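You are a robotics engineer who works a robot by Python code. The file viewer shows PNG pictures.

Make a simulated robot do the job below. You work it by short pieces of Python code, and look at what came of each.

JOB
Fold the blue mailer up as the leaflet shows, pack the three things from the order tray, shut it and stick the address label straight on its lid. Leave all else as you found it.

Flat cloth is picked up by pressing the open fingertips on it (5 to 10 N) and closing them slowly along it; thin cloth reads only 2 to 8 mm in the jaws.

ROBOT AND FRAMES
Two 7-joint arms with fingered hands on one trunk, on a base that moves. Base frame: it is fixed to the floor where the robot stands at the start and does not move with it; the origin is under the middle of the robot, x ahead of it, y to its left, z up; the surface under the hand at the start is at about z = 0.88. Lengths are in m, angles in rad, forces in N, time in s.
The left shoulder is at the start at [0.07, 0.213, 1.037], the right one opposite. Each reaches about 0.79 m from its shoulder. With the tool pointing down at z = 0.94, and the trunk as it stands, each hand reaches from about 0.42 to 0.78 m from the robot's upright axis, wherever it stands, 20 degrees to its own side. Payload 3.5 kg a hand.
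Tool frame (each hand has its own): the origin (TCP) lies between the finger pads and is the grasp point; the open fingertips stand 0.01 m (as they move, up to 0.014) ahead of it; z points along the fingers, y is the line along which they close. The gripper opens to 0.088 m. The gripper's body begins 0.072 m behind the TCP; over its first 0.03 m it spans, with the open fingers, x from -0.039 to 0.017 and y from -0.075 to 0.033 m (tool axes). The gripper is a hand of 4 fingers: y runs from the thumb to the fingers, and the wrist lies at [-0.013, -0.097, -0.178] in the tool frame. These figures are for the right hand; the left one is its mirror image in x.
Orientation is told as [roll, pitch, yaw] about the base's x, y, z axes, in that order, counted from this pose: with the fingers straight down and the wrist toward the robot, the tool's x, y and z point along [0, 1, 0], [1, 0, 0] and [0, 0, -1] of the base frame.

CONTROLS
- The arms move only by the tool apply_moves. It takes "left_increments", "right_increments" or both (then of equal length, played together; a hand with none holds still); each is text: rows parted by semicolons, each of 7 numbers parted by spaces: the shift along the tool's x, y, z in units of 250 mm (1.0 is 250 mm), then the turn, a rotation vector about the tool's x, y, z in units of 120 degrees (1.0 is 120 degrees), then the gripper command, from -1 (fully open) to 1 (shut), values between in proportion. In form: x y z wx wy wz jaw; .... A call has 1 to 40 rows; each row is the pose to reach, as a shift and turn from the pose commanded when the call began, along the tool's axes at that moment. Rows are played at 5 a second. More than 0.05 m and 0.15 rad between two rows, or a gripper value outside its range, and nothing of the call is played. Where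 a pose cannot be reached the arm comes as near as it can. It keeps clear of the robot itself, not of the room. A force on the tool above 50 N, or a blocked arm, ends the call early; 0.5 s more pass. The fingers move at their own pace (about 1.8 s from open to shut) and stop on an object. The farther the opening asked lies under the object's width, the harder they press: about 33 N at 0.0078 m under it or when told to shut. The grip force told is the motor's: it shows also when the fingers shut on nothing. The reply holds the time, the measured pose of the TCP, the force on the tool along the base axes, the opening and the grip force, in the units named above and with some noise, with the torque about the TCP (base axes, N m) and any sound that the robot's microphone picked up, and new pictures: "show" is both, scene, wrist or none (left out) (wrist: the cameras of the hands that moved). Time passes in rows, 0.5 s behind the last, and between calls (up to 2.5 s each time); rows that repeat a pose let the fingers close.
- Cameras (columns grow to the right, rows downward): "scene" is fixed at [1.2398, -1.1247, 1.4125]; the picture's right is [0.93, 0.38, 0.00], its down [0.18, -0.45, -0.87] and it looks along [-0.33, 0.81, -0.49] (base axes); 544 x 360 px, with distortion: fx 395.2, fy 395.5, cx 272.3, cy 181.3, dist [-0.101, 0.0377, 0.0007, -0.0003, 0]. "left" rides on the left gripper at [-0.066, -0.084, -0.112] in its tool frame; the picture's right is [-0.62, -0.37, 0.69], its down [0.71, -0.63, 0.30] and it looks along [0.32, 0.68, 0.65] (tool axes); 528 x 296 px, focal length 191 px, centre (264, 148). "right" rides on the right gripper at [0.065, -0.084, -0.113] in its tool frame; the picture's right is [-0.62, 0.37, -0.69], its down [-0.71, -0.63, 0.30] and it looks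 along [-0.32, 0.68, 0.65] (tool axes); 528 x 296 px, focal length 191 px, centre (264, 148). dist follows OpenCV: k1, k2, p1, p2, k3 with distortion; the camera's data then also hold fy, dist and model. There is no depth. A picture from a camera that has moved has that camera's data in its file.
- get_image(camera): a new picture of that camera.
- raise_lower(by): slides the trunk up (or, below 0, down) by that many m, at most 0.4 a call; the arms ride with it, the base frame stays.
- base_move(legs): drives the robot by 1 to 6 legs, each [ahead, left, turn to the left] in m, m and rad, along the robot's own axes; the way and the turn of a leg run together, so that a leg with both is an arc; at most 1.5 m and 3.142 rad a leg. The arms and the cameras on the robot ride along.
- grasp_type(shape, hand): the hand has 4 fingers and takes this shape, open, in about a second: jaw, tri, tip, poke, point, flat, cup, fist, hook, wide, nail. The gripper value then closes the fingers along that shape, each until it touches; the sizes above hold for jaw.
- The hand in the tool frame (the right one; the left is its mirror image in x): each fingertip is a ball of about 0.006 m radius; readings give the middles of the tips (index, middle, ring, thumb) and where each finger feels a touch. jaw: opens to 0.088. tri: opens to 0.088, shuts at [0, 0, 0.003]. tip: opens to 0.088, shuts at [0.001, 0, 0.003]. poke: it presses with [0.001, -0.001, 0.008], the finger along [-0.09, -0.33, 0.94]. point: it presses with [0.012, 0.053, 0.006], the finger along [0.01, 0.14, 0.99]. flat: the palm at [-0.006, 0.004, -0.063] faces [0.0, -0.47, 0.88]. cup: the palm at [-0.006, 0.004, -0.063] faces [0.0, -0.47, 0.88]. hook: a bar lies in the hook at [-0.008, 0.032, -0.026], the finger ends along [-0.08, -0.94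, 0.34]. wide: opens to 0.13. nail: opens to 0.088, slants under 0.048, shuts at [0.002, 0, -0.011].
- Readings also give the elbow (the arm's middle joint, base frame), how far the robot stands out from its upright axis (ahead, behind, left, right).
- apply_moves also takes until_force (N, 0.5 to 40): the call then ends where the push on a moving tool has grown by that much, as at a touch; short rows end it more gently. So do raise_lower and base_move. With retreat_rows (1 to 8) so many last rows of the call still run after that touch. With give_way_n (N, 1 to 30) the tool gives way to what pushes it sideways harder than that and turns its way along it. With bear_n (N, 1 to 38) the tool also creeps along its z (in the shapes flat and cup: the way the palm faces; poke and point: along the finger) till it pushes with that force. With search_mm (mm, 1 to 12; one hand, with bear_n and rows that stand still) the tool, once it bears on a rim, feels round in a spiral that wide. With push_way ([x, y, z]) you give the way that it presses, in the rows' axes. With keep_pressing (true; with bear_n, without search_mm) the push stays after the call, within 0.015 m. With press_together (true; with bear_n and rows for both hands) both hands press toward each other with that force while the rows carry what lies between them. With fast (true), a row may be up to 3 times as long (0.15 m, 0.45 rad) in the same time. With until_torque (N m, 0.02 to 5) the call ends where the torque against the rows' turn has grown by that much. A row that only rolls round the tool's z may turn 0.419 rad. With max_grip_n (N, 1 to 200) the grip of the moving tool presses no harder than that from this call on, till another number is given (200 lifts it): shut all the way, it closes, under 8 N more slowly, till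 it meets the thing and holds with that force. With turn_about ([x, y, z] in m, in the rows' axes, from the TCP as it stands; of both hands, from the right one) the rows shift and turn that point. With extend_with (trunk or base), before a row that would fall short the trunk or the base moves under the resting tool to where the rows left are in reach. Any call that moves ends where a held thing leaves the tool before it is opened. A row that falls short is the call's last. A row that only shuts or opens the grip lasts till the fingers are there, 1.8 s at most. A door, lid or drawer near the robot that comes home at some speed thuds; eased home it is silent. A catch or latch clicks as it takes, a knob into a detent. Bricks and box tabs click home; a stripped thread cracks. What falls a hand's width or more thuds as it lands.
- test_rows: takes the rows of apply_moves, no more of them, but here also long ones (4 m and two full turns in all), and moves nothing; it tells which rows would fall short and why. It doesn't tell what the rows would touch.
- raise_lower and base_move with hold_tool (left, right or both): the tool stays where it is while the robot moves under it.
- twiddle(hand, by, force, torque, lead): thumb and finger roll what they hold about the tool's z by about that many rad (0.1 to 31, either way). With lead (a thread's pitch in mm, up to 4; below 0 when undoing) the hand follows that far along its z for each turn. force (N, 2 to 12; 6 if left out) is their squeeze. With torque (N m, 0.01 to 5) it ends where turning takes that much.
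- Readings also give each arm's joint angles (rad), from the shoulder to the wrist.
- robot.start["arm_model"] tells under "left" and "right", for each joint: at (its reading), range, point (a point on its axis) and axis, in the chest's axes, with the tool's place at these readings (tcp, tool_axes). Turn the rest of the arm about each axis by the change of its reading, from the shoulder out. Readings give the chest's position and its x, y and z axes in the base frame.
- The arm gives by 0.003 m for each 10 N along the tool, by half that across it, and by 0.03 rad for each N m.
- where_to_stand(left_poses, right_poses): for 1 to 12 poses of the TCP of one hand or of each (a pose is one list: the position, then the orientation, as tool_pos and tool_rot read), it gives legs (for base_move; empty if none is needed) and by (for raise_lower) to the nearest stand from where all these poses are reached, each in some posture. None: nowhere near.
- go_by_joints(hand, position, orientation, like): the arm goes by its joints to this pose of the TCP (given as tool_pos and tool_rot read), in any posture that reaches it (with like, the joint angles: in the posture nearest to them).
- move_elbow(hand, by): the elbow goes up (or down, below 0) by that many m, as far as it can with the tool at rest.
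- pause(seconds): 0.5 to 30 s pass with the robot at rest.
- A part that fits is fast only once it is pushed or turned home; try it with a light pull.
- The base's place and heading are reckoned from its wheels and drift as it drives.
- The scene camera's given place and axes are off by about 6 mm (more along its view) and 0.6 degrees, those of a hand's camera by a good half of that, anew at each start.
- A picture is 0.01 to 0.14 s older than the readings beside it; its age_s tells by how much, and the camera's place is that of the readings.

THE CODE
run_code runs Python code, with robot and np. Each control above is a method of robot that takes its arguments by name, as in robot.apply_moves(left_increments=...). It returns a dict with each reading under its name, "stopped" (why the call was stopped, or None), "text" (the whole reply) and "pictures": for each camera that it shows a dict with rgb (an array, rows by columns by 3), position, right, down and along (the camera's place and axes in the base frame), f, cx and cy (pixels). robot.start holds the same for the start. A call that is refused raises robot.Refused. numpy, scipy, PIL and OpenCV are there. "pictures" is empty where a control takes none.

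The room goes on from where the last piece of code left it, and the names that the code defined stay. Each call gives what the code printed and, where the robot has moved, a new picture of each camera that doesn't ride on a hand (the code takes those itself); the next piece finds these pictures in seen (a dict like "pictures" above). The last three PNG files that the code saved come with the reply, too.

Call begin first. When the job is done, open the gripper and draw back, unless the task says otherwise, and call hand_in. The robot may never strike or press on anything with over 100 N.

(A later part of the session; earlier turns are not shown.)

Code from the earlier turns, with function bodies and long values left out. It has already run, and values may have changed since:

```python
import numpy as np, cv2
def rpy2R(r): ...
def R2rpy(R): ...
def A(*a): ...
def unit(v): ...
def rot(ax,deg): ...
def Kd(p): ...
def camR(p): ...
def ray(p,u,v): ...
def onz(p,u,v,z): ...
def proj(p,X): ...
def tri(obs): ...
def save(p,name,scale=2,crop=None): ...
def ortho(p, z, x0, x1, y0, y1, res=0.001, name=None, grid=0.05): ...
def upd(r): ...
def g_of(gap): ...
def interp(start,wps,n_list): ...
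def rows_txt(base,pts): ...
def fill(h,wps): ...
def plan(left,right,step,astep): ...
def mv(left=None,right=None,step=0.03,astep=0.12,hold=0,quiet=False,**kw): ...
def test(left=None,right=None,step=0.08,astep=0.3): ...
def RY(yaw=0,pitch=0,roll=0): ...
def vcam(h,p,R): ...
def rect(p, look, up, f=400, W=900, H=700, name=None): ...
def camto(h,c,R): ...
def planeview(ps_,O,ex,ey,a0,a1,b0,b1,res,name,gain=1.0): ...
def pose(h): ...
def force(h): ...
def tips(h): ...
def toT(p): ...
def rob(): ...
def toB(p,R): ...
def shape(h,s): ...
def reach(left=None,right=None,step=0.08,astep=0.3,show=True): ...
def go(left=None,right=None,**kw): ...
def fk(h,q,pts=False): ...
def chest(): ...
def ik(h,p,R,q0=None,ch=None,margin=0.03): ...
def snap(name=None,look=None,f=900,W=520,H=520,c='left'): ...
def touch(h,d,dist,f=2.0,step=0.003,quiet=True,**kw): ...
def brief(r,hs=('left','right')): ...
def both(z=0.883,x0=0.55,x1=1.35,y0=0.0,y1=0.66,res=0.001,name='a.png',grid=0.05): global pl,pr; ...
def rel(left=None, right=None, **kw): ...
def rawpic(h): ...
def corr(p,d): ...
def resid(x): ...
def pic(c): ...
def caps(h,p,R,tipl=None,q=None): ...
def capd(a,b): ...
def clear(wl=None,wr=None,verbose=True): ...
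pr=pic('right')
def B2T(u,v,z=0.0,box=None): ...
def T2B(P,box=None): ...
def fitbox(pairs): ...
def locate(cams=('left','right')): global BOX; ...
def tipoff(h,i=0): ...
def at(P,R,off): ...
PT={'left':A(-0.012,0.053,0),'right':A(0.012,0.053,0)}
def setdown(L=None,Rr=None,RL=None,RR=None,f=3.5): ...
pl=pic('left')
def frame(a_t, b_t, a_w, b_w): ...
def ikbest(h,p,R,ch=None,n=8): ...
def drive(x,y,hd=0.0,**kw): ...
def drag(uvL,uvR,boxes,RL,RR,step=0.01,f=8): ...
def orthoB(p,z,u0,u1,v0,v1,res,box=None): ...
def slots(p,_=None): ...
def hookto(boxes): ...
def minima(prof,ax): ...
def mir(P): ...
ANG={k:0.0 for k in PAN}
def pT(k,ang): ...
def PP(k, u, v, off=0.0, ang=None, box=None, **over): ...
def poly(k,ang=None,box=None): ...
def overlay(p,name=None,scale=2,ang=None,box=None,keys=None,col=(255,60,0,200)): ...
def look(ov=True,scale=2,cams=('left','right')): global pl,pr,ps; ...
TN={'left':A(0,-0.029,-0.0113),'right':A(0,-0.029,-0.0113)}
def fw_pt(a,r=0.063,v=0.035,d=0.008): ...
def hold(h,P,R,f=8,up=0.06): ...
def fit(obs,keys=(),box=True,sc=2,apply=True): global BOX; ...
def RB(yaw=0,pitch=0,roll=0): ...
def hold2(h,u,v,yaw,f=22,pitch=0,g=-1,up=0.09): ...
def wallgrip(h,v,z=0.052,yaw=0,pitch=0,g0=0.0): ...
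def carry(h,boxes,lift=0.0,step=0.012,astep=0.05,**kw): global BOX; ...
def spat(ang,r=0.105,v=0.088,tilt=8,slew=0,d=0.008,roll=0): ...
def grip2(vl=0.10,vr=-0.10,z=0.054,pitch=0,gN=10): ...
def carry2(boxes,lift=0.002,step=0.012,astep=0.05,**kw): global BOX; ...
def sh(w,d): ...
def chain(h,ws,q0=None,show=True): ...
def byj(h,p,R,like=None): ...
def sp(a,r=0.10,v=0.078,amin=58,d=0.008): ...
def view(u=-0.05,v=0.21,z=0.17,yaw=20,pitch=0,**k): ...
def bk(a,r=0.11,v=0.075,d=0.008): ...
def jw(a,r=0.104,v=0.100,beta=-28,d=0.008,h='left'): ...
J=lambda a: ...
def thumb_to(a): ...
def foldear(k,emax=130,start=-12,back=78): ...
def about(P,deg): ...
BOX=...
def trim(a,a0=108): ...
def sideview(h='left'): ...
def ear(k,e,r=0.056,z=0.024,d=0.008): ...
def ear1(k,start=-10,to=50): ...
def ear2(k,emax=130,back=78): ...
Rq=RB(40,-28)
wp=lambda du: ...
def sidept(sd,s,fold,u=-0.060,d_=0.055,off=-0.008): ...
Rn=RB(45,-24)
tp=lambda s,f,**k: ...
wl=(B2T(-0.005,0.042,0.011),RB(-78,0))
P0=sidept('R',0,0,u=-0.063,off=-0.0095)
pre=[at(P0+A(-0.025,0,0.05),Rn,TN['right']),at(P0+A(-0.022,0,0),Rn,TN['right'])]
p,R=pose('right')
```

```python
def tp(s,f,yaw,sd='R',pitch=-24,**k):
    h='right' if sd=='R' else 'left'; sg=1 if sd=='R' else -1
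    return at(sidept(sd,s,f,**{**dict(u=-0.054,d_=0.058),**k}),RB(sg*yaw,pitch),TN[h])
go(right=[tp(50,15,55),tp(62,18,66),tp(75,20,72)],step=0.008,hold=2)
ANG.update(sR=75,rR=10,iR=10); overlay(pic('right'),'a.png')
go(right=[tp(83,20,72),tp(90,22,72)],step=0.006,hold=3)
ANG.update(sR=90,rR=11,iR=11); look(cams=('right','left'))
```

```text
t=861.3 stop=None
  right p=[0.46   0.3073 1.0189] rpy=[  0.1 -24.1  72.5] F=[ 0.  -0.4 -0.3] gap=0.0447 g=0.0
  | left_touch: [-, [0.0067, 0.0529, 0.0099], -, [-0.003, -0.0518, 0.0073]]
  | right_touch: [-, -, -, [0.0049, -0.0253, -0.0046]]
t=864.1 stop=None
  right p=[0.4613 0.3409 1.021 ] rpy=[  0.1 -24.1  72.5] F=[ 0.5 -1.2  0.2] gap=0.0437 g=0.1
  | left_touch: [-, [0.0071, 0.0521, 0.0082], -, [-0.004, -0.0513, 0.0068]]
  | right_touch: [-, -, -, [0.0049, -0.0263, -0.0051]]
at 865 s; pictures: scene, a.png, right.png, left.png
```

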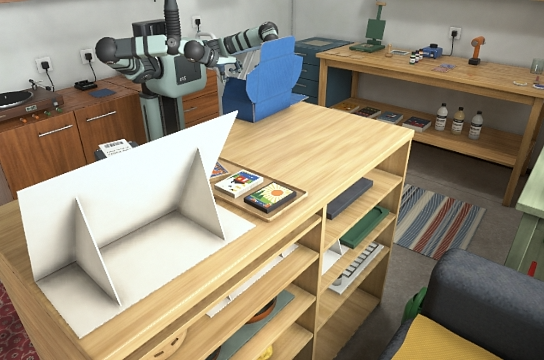

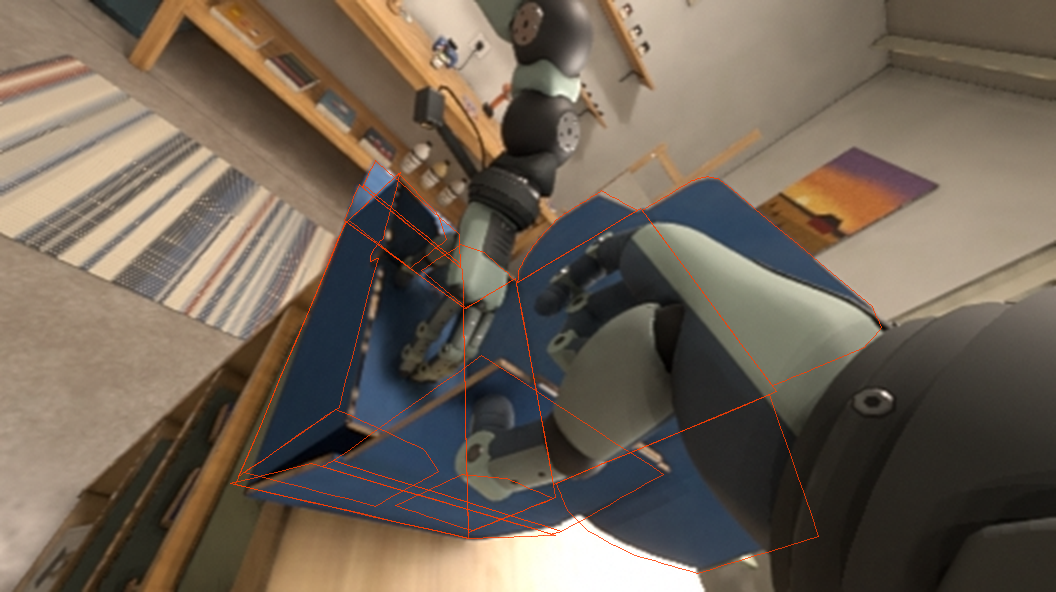

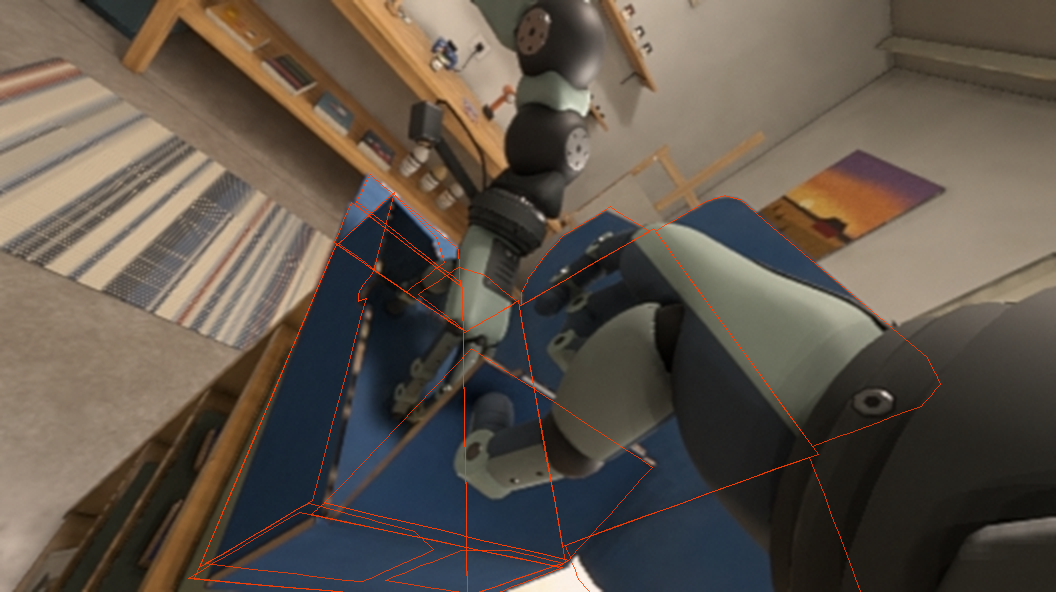

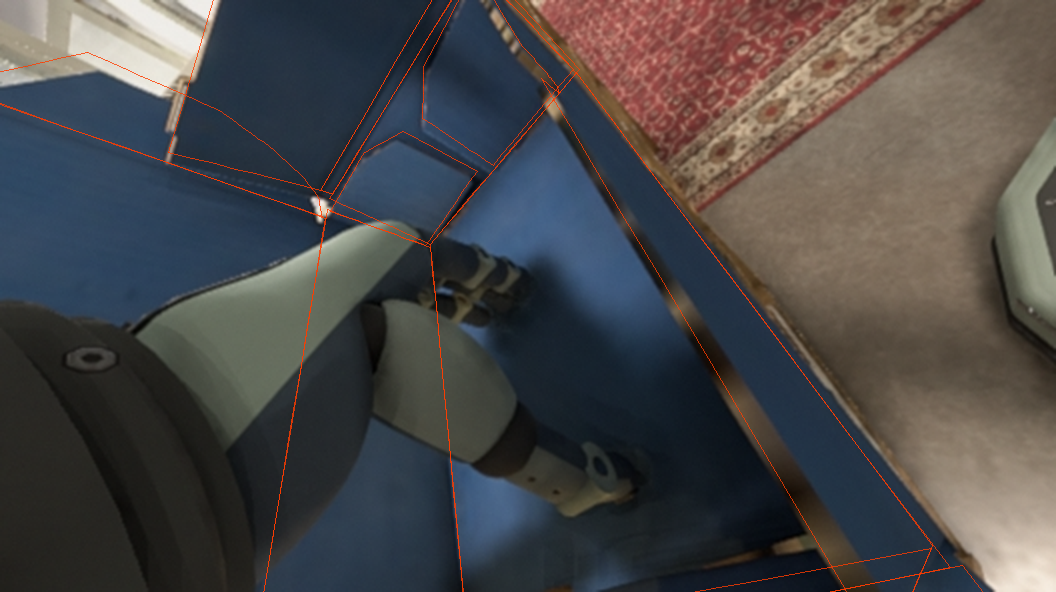

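```python
go(right=[tp(75,15,72),tp(60,5,70),tp(48,0,62,d_=0.062)],step=0.01,hold=2)
ANG.update(sR=55,rR=1,iR=1); look(cams=('right',))
```

```text
t=870.4 stop=None
  right p=[0.4642 0.2257 0.9842] rpy=[ -0.3 -23.9  62.6] F=[-0.3  0.1  0.3] gap=0.0442 g=0.1
  | left_touch: [-, [0.0066, 0.0531, 0.0096], -, [-0.0038, -0.0527, 0.0076]]
at 870 s; pictures: scene, right.png
```

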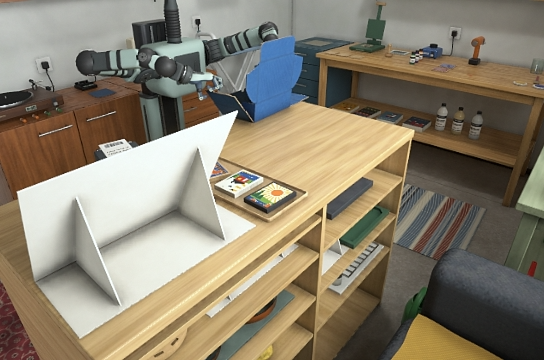

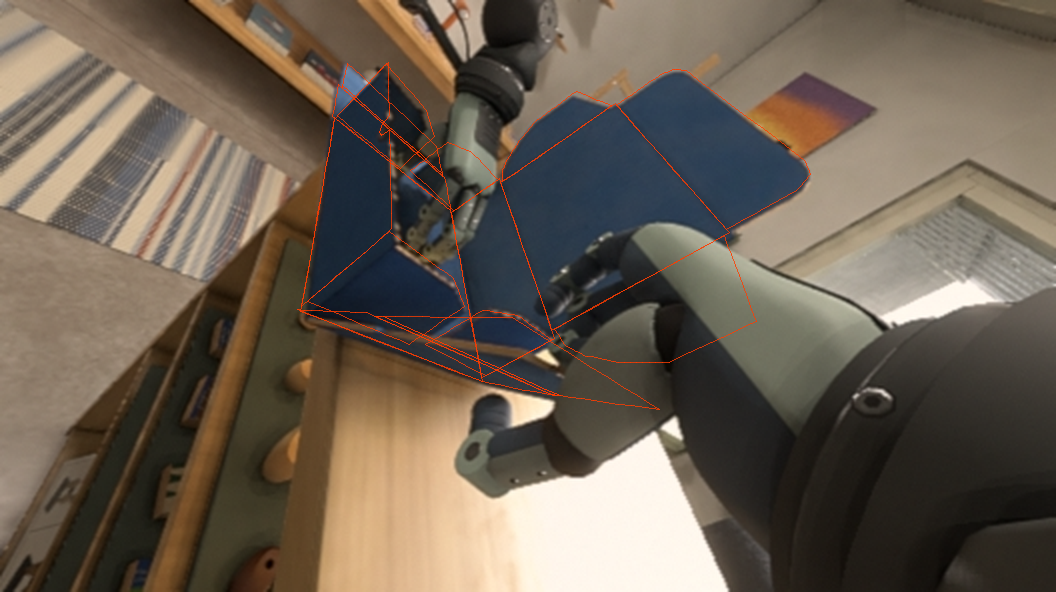

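```python
p,R=pose('right')
go(right=[(p+A(-0.01,-0.025,0.035),R),(p+A(-0.01,-0.03,0.09),R)],step=0.012,quiet=True)
ANG['sR']=52
rel(left=(0,0,0.13),quiet=True,step=0.02)
go(left=[(B2T(-0.03,0.25,0.14),RB(-45,-10))],quiet=True)
shape('left','nail'); shape('right','jaw')
go(right=[(B2T(-0.01,-0.10,0.19),RB(75,0))],left=[(None,None,0.0)],quiet=True)
hold2('right',-0.005,-0.038,78,f=20,up=0.12)
P0=sidept('L',0,0,u=-0.056,d_=0.058,off=-0.013); Rn=RB(-45,-24)
pre=[at(P0+A(-0.035,0,0.05),Rn,TN['left']),at(P0+A(-0.032,0,0),Rn,TN['left'])]
go(left=pre,quiet=True,step=0.02)
mv(left=[at(P0,Rn,TN['left'])],step=0.005,until_force=4,hold=2); print(tips('left')[3])
look()
```

```text
t=890.8 stop=None
  right p=[0.5007 0.3778 0.8912] rpy=[-1.  -2.  78.4] F=[-1.2 -6.5 21.5] gap=0.0811 g=0.0
  | right_touch: [-, [-0.0053, 0.0531, 0.0096], -, [0.0018, -0.0532, 0.0055]]
t=895.3 stop=stopped in row 8 (left hand): FORCE; 
  left p=[0.4623 0.652  0.8687] rpy=[  0.  -24.2 -44.4] F=[-0.7  1.8  0.6] gap=0.0435 g=0.1
  | left_touch: [[-0.0027, 0.026, -0.0035], -, -, [0.0005, -0.0364, -0.0281]]
  | right_touch: [-, [-0.0066, 0.052, 0.0082], -, [0.0021, -0.0525, 0.0072]]
[0.4404 0.6738 0.8674]
at 896 s; pictures: scene, left.png, right.png
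```

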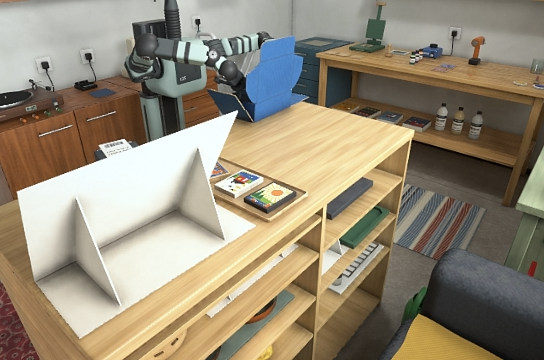

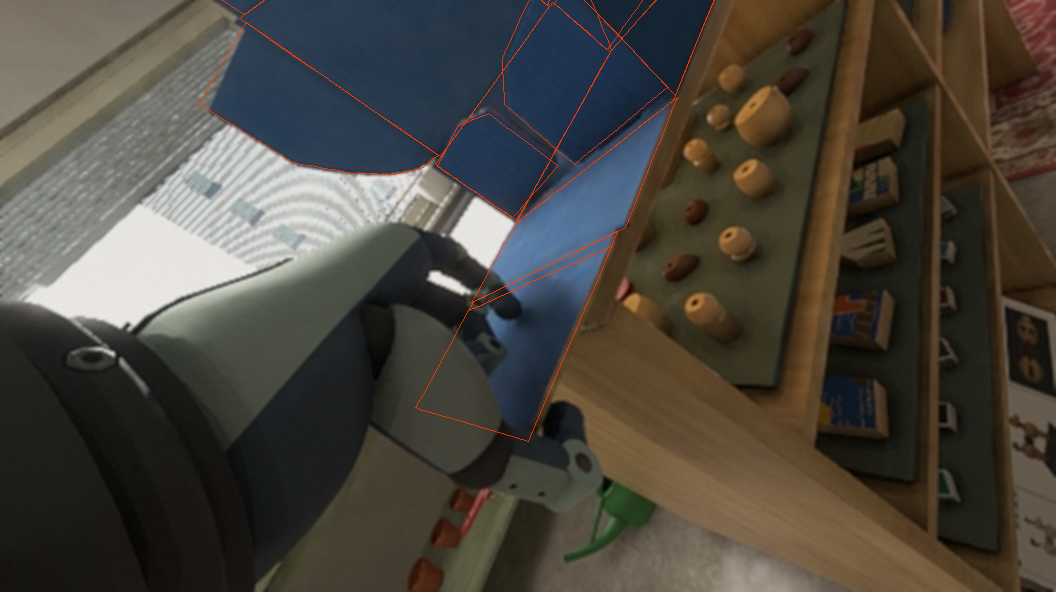

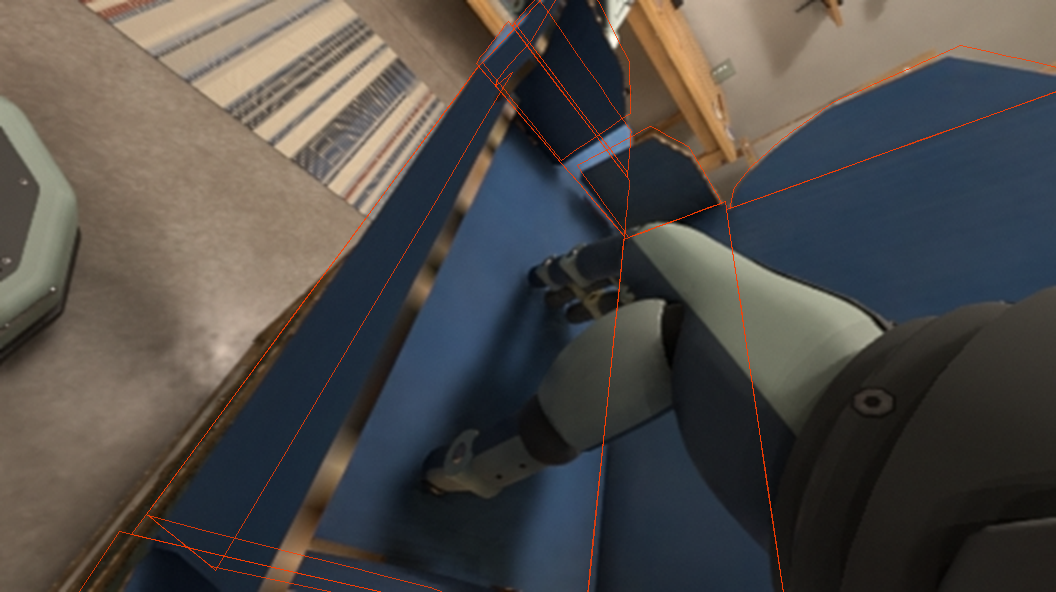

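```python
p,R=pose('left')
mv(left=[(p+A(0.0,0,0.008),R),(p+A(0.004,0.0,0.02),R)],step=0.003,quiet=True)
tl=lambda s,f,yaw,**k: tp(s,f,yaw,'L',**{**dict(u=-0.058),**k})
go(left=[tl(15,8,45),tl(28,12,48),tl(42,14,54),tl(52,15,60),tl(62,18,66),tl(75,20,72)],step=0.008,hold=2)
ANG.update(sL=75,rL=10,iL=10); overlay(pic('left'),'a.png')
go(left=[tl(83,20,72),tl(90,22,72)],step=0.006,hold=3)
ANG.update(sL=90,rL=11,iL=11); look(cams=('right','left'))
```

```text
t=907.0 stop=None
  left p=[0.4558 0.5279 1.0178] rpy=[  0.2 -23.7 -71.4] F=[-0.5  0.6  0. ] gap=0.0441 g=0.0
  | left_touch: [-, -, -, [-0.0053, -0.025, -0.0047]]
  | right_touch: [-, [-0.0067, 0.0528, 0.0099], -, [0.0026, -0.0521, 0.007]]
t=910.1 stop=None
  left p=[0.4541 0.4876 1.02  ] rpy=[ -0.5 -24.1 -71.3] F=[0.  0.6 0.8] gap=0.0439 g=0.2
  | left_touch: [-, -, -, [-0.0051, -0.0258, -0.0044]]
  | right_touch: [-, [-0.0071, 0.0516, 0.0098], -, [0.0026, -0.0531, 0.0075]]
at 911 s; pictures: scene, a.png, right.png, left.png
```

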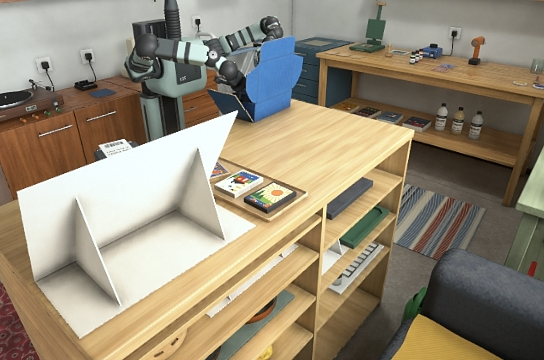

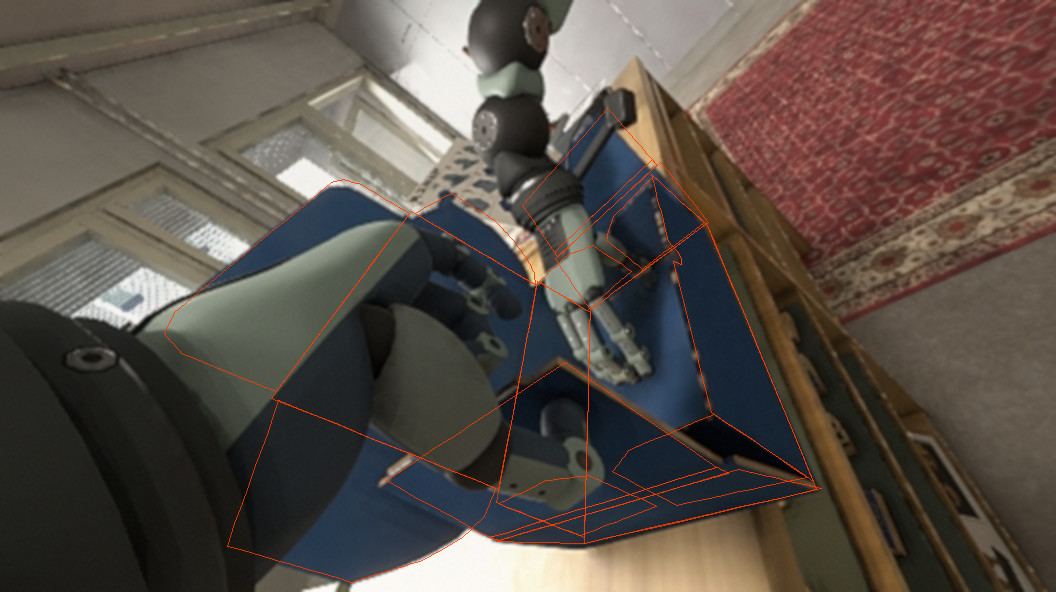

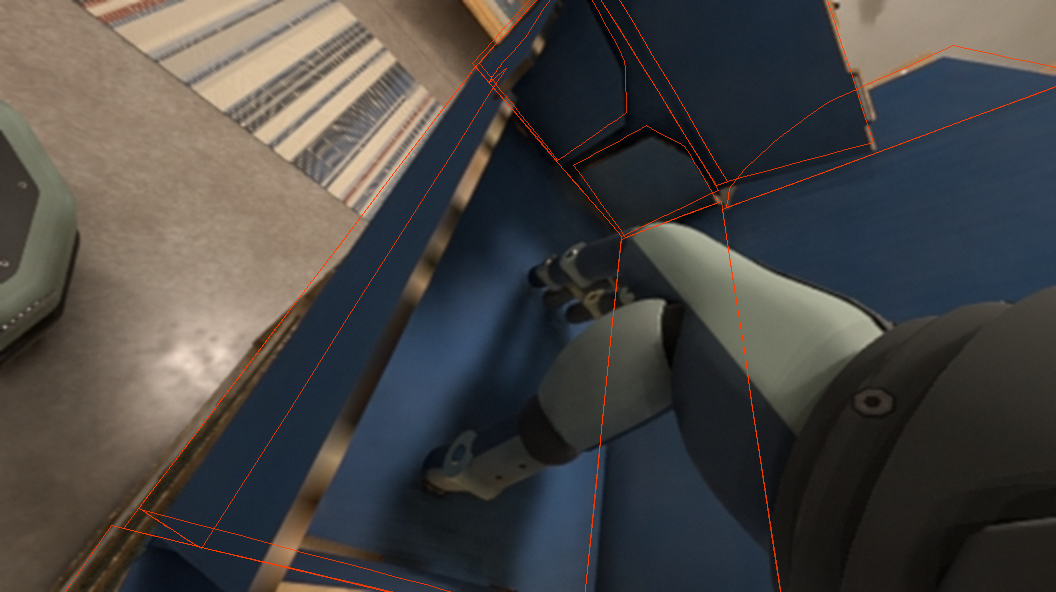

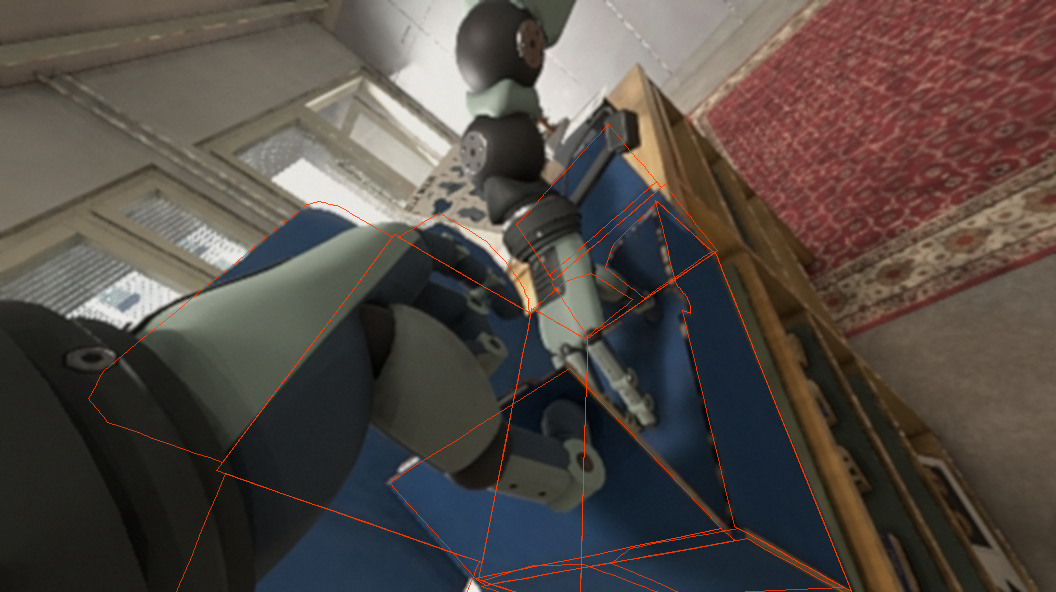

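```python
print(clear(tl(90,80,72,d_=0.052,u=-0.052),None,False))
go(left=[tl(90,35,72,d_=0.056,u=-0.056),tl(90,50,72,d_=0.054,u=-0.054),tl(90,65,72,d_=0.053,u=-0.052),tl(90,80,72,d_=0.052,u=-0.052)],step=0.006,hold=3)
ANG.update(sL=90,rL=50,iL=30); look(cams=('right','left'))
save(pl,'a.png',5,(260,160,440,296))
```

```text
0.03251663430704873
t=915.8 stop=None
  left p=[0.4607 0.4507 0.9795] rpy=[  0.2 -23.7 -71.6] F=[-0.4  0.3  2.3] gap=0.0441 g=0.0
  | left_touch: [-, -, -, [0.0001, -0.0298, -0.0047]]
  | right_touch: [-, [-0.0064, 0.0524, 0.0099], -, [0.0041, -0.0522, 0.0072]]
at 916 s; pictures: scene, right.png, left.png, a.png
```

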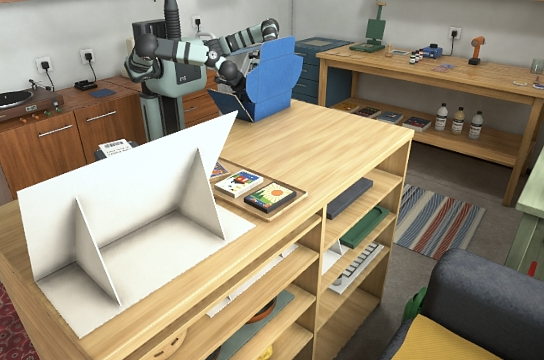

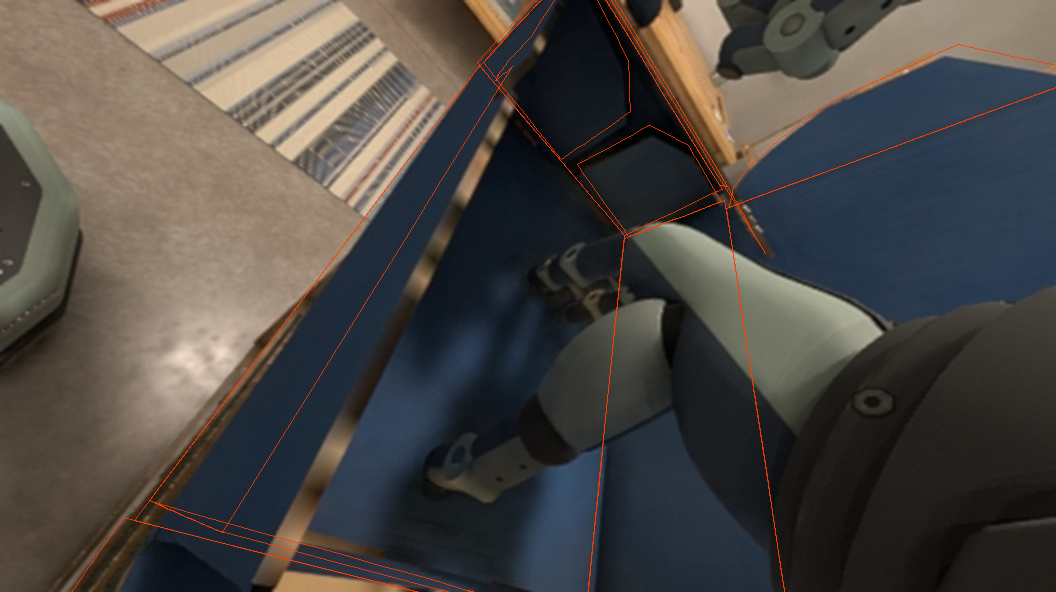

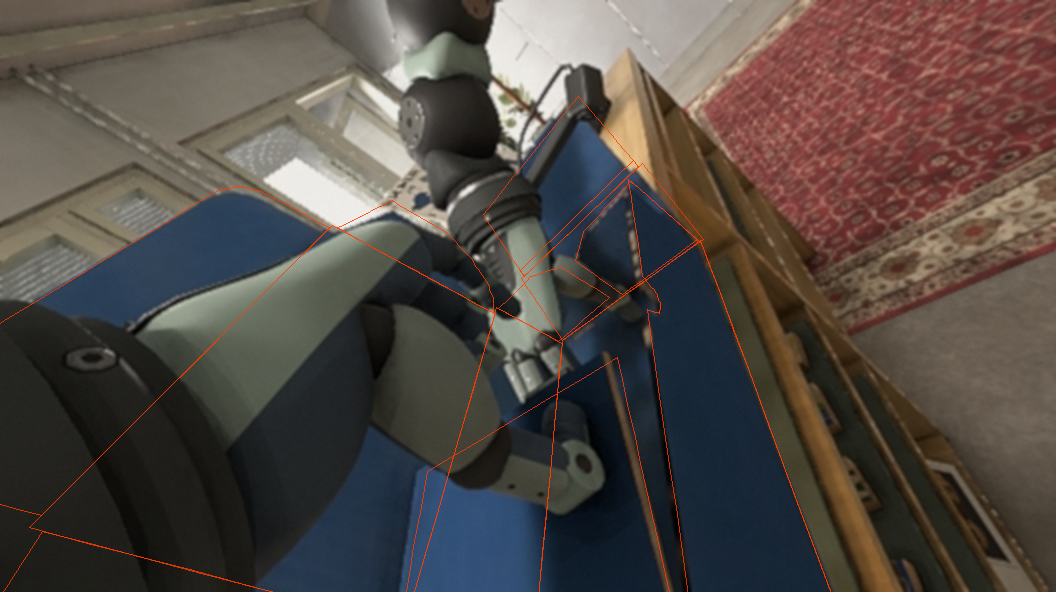

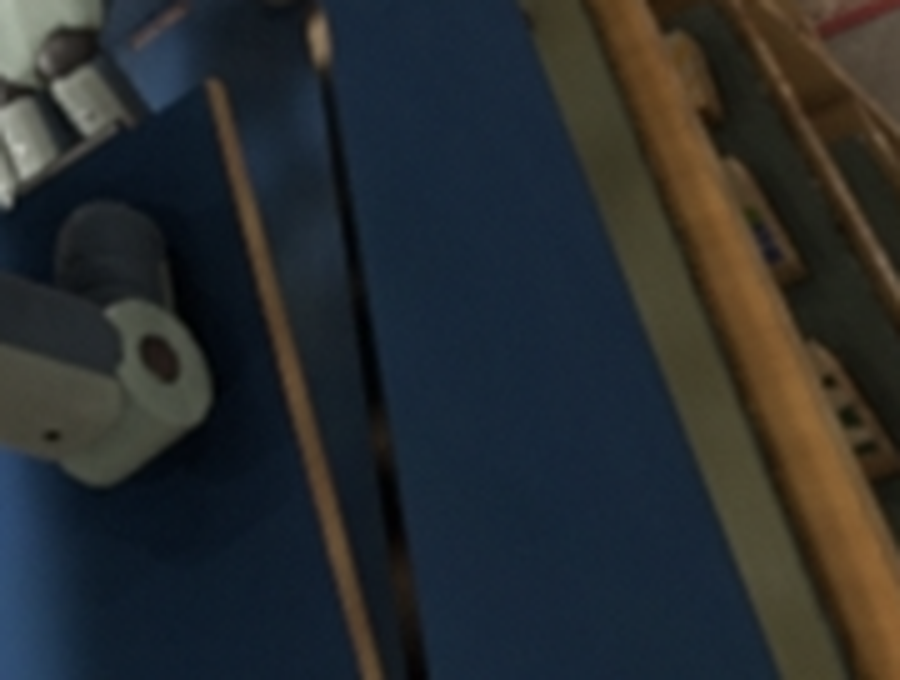

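```python
go(left=[tl(90,55,72,d_=0.054),tl(90,30,72),tl(75,28,72),tl(60,28,72),tl(45,25,72)],step=0.012,quiet=True)
p,R=pose('left'); go(left=[(p+A(0,0.015,0.06),R),(B2T(-0.02,0.28,0.16),RB(-60,-5))],quiet=True,hold=1)
ANG.update(sL=52,rL=25,iL=5); look(cams=('left',))
def fpt(sd,s,phi,d=0.045,u=-0.012,off=-0.0085):
    sg=1 if sd=='L' else -1
    r1=min(90,phi*0.7); 
    return T2B(PP('i'+sd,u,sg*(0.198+d),off,**{'s'+sd:s,'r'+sd:r1,'i'+sd:phi-r1}))
def pinch(sd,phi,s=90,u=-0.012,d=0.045,squeeze=0.0,yawd=4):
    sg=1 if sd=='L' else -1
    F=fpt(sd,s,phi,d,u); F[1]*=sg
    zT=np.interp(phi,[55,90,135,180],[0.058,0.050,0.036,0.029])
    T=A(u,0.1255,zT)
    if s<90 or phi<60:
        F0=fpt(sd,90,60,d,u); F0[1]*=sg; T=F+(A(u,0.1255,0.057)-F0)+A(0,0.004,0)
    ch=F-T; L=np.linalg.norm(ch); pit=-np.degrees(np.arctan2(ch[2],-ch[1]))
    R=RB(-sg*(90-yawd),pit); M=(F+T)/2
    P=B2T(M[0],M[1]*sg,M[2])-R@A(0,0,0.002)
    return (P,R,g_of(max(0,L-0.012-squeeze)))
seq=[pinch('L',25,42),pinch('L',35,60),pinch('L',48,78),pinch('L',60),pinch('L',90),pinch('L',120),pinch('L',150),pinch('L',180)]
for w in seq: print(T2B(w[0]).round(3),np.degrees(R2rpy(w[1])).round(0),round(w[2],2),round(clear(w,None,False),3))
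print(reach(left=seq))
```

```text
[-0.012  0.228  0.069] [  0. -46. -86.] -0.38 0.2
[-0.012  0.187  0.092] [  0. -46. -86.] -0.38 0.169
[-0.012  0.138  0.096] [  0. -46. -86.] -0.38 0.126
[-0.012  0.104  0.084] [ -0. -48. -86.] -0.32 0.091
[-0.012  0.097  0.07 ] [  0. -31. -86.] -0.29 0.072
[-0.012  0.097  0.052] [  0. -18. -86.] -0.11 0.058
[-0.012  0.104  0.038] [  0.  -7. -86.] 0.26 0.055
[-0.012  0.114  0.031] [  0.  -0. -86.] 0.75 0.058
True
at 926 s; pictures: scene, left.png
```

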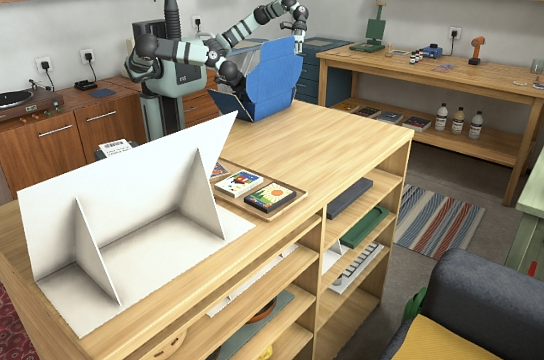

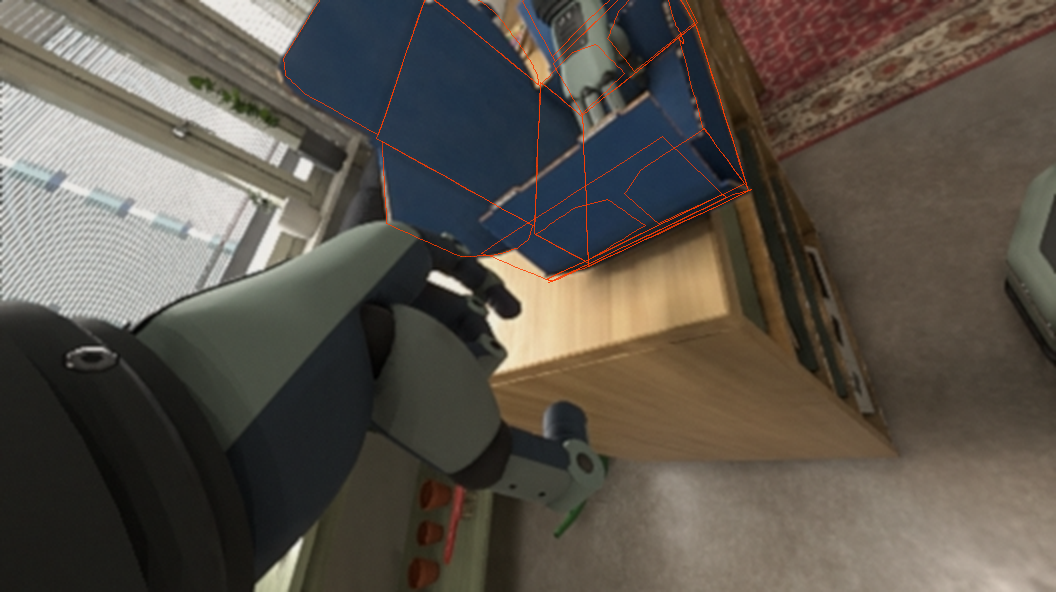

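```python
fit([(pl,'iL',-0.069,0.268,650,94),(pl,'iL',0.071,0.268,479,219),(pl,'sL',-0.077,0.191,745,183),(pl,'sL',0.077,0.191,548,277)],['sL','rL'],box=False)
shape('left','jaw')
seq=[pinch('L',35,42),pinch('L',45,60),pinch('L',55,78),pinch('L',65),pinch('L',78),pinch('L',90)]
go(left=[(seq[0][0]+A(0,0.02,0.04),seq[0][1],seq[0][2])],quiet=True,hold=2)
go(left=seq[:1],quiet=True,step=0.015)
go(left=seq[1:],step=0.007,astep=0.08,hold=3); print(np.array([T2B(t) for t in tips('left')]))
ANG.update(sL=90,rL=63,iL=27); look()
```

```text
box [0.5037 0.4166 0.4611] {'sL': np.float64(57.1), 'rL': np.float64(38.4)} res [-1.   0.8  1.7 -0.4 -7.9  0.9 -1.  -0.7]
t=937.2 stop=None
  left p=[0.491  0.5131 0.9497] rpy=[  0.1 -31.3 -85.5] F=[ 0.5 -0.   1. ] gap=0.0568 g=0.0
  | left_touch: [[-0.0044, 0.0317, 0.0082], [0.0091, 0.0346, 0.01], -, -]
  | right_touch: [-, [-0.0068, 0.0525, 0.0102], -, [0.0032, -0.0525, 0.0063]]
[[-0.0145  0.0658  0.0837]
 [-0.0011  0.066   0.0847]
 [ 0.013   0.0685  0.0867]
 [-0.0139  0.1252  0.0495]]
at 938 s; pictures: scene, left.png, right.png
```

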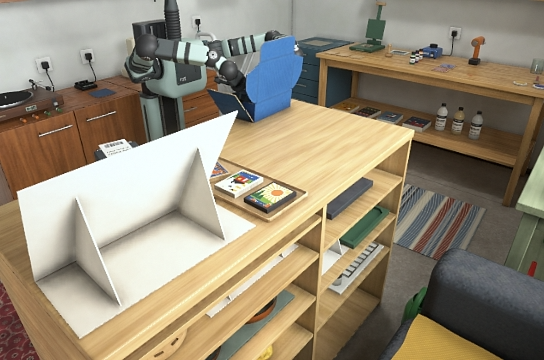

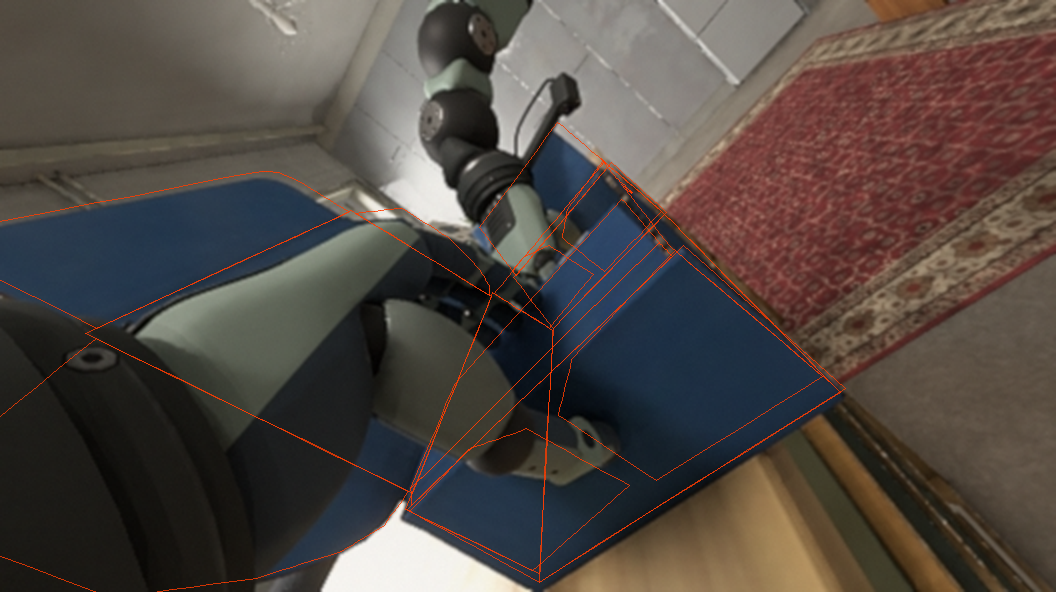

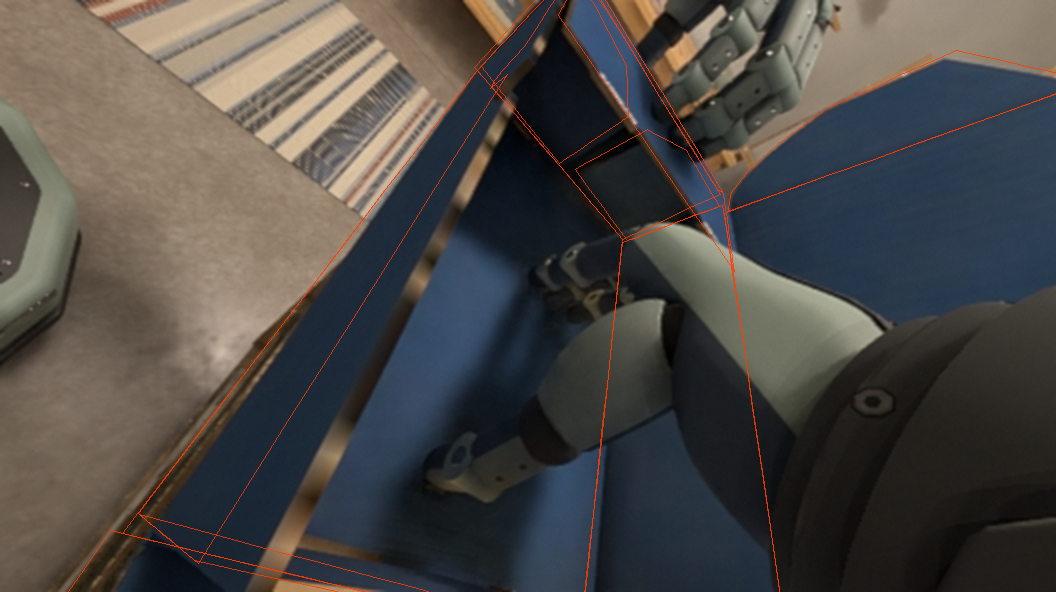

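```python
import os
ANG.update(sL=90,rL=63,iL=27,sR=52)
look(cams=('left','right','scene'))
print(ANG,BOX)
for h in('left','right'): print(h,[T2B(t).round(4) for t in tips(h)],force(h))
```

```text
{'floor': 0.0, 'F': 90.5, 'B': 85, 'eFL': np.float64(92.2359153842644), 'eFR': 90, 'eBL': 92, 'eBR': 90, 'sL': 90, 'sR': 52, 'rL': 63, 'rR': 1, 'iL': 27, 'iR': 1, 'lid': 0, 'wL': 0.0, 'wR': 0.0, 'tk': 0.0} [0.5037 0.4166 0.4611]
left [array([-0.0145,  0.0658,  0.0837]), array([-0.0011,  0.066 ,  0.0847]), array([0.013 , 0.0685, 0.0867]), array([-0.0139,  0.1252,  0.0495])] [ 0.5368 -0.0432  1.    ]
right [array([0.0024, 0.0127, 0.0081]), array([0.0163, 0.0095, 0.0073]), array([0.0302, 0.0081, 0.0111]), array([-0.0129, -0.0837,  0.007 ])] [ 1.2897 -1.7991 19.9   ]
at 941 s; pictures: left.png, right.png, scene_z.png
```

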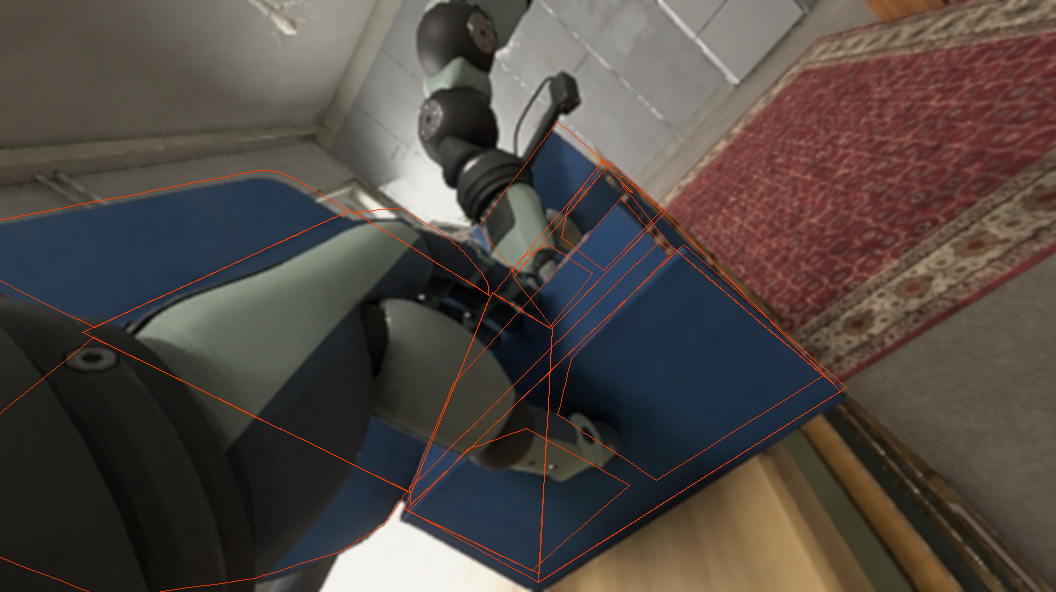

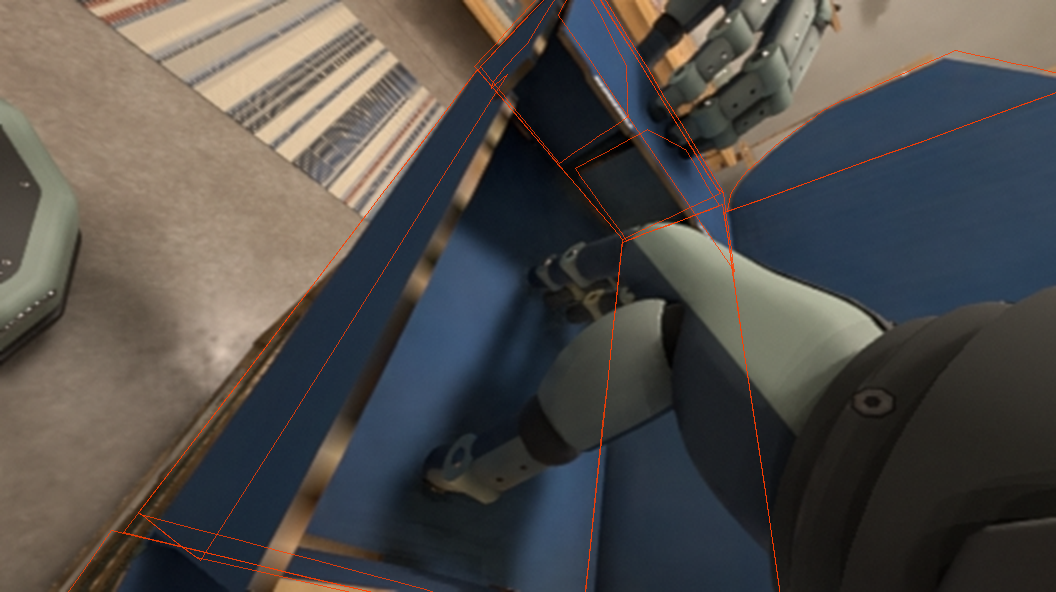

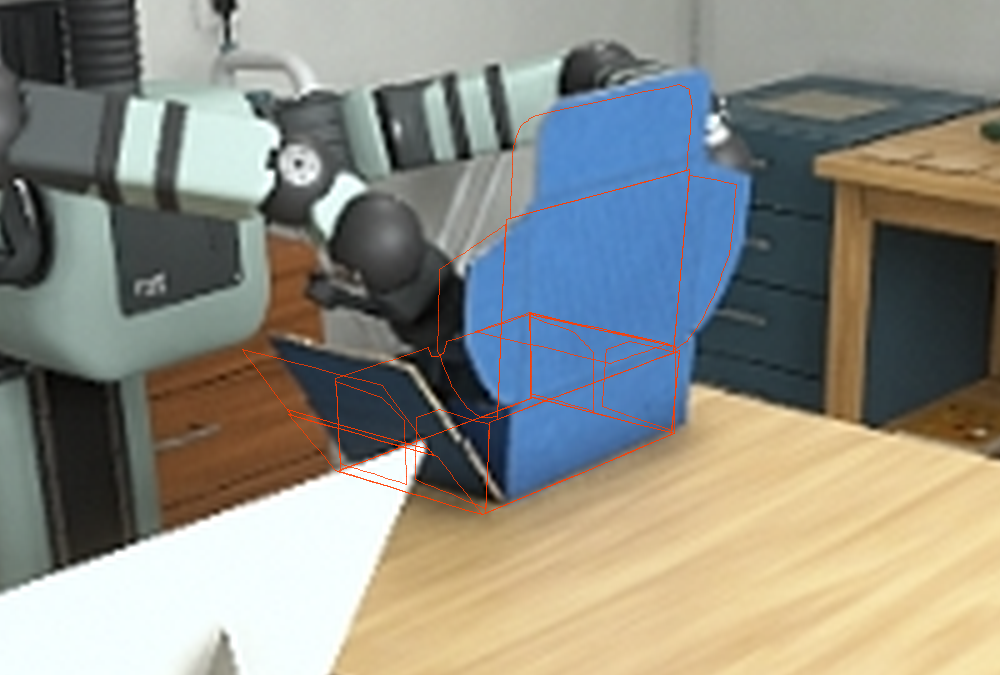

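```python
for phi in (105,120,135):
    w=pinch('L',phi,squeeze=0.001)
    print(phi,'clear',round(clear(w,None,False),3))
r=go(left=[pinch('L',phi,squeeze=0.001) for phi in (105,120,135)],step=0.006,hold=2)
ANG.update(rL=90,iL=45)
print([T2B(t).round(4) for t in tips('left')])
look()
```

```text
105 clear 0.049
120 clear 0.043
135 clear 0.042
t=945.2 stop=None
  left p=[0.4909 0.517  0.9271] rpy=[  0.2 -13.1 -85.3] F=[1.5 1.3 3.9] gap=0.0353 g=1.7
  | left_touch: [[-0.005, 0.0181, 0.0042], [0.0095, 0.0188, 0.0053], -, [-0.0001, -0.0201, 0.0039]]
  | right_touch: [-, [-0.0068, 0.0519, 0.0093], -, [0.0039, -0.052, 0.0076]]
[array([-0.0152,  0.0785,  0.0478]), array([-0.0019,  0.0784,  0.0487]), array([0.0129, 0.0797, 0.0518]), array([-0.0141,  0.124 ,  0.0389])]
at 946 s; pictures: scene, left.png, right.png
```

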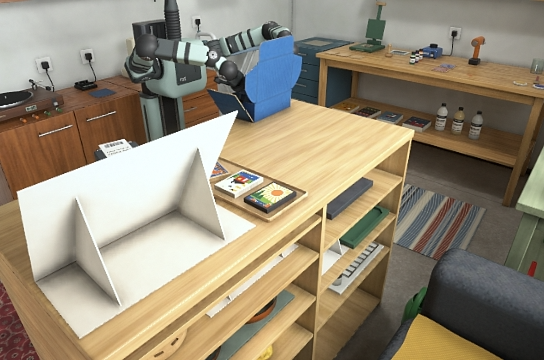

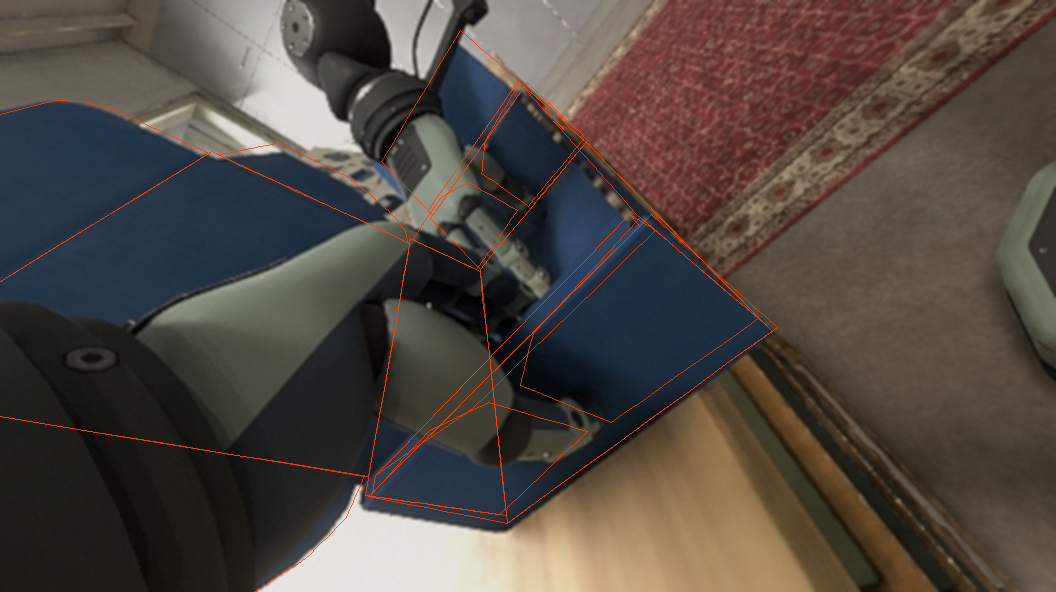

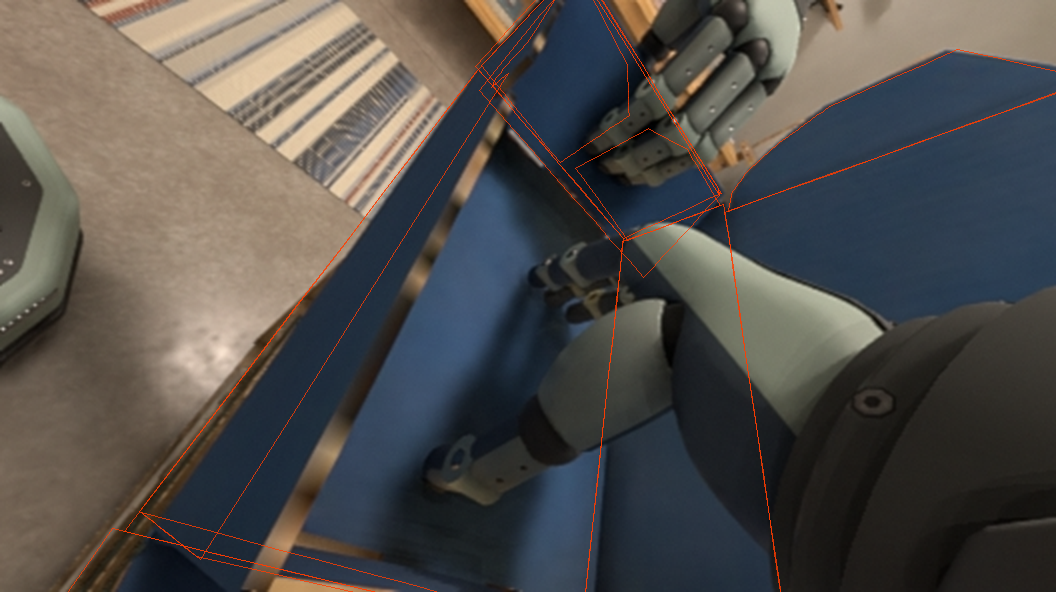

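```python
r=go(left=[pinch('L',phi,squeeze=0.001) for phi in (150,160,168)],step=0.005,hold=2)
print([T2B(t).round(4) for t in tips('left')])
r=go(left=[pinch('L',phi,squeeze=0.001) for phi in (174,180)],step=0.002,hold=4,max_grip_n=15)
ANG.update(rL=90,iL=90)
print([T2B(t).round(4) for t in tips('left')])
look()
```

```text
t=949.5 stop=None
  left p=[0.4922 0.5274 0.9118] rpy=[  0.   -1.  -85.7] F=[0.3 0.9 1.1] gap=0.0172 g=0.1
  | left_touch: [-, -, -, [-0.0006, -0.0066, 0.0007]]
  | right_touch: [-, [-0.0073, 0.0499, 0.0097], -, [0.0032, -0.0498, 0.0078]]
[array([-0.0146,  0.0997,  0.0291]), array([-0.0012,  0.0983,  0.029 ]), array([0.0134, 0.1013, 0.0307]), array([-0.0114,  0.1226,  0.0296])]
t=951.8 stop=None
  left p=[0.4906 0.5284 0.9126] rpy=[ -0.3  -0.7 -85.7] F=[-0.2  1.   1.2] gap=0.0124 g=7.1
  | left_touch: [[-0.0042, 0.0051, 0.0016], [0.01, 0.0048, 0.0032], [0.0232, 0.006, -0.0002], [-0.0002, -0.005, 0.001]]
  | right_touch: [-, [-0.0071, 0.0543, 0.009], -, [0.0037, -0.0494, 0.0064]]
[array([-0.0153,  0.1032,  0.0293]), array([-0.0033,  0.1029,  0.0286]), array([0.0117, 0.1022, 0.0313]), array([-0.0135,  0.1212,  0.0306])]
at 952 s; pictures: scene, left.png, right.png
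```

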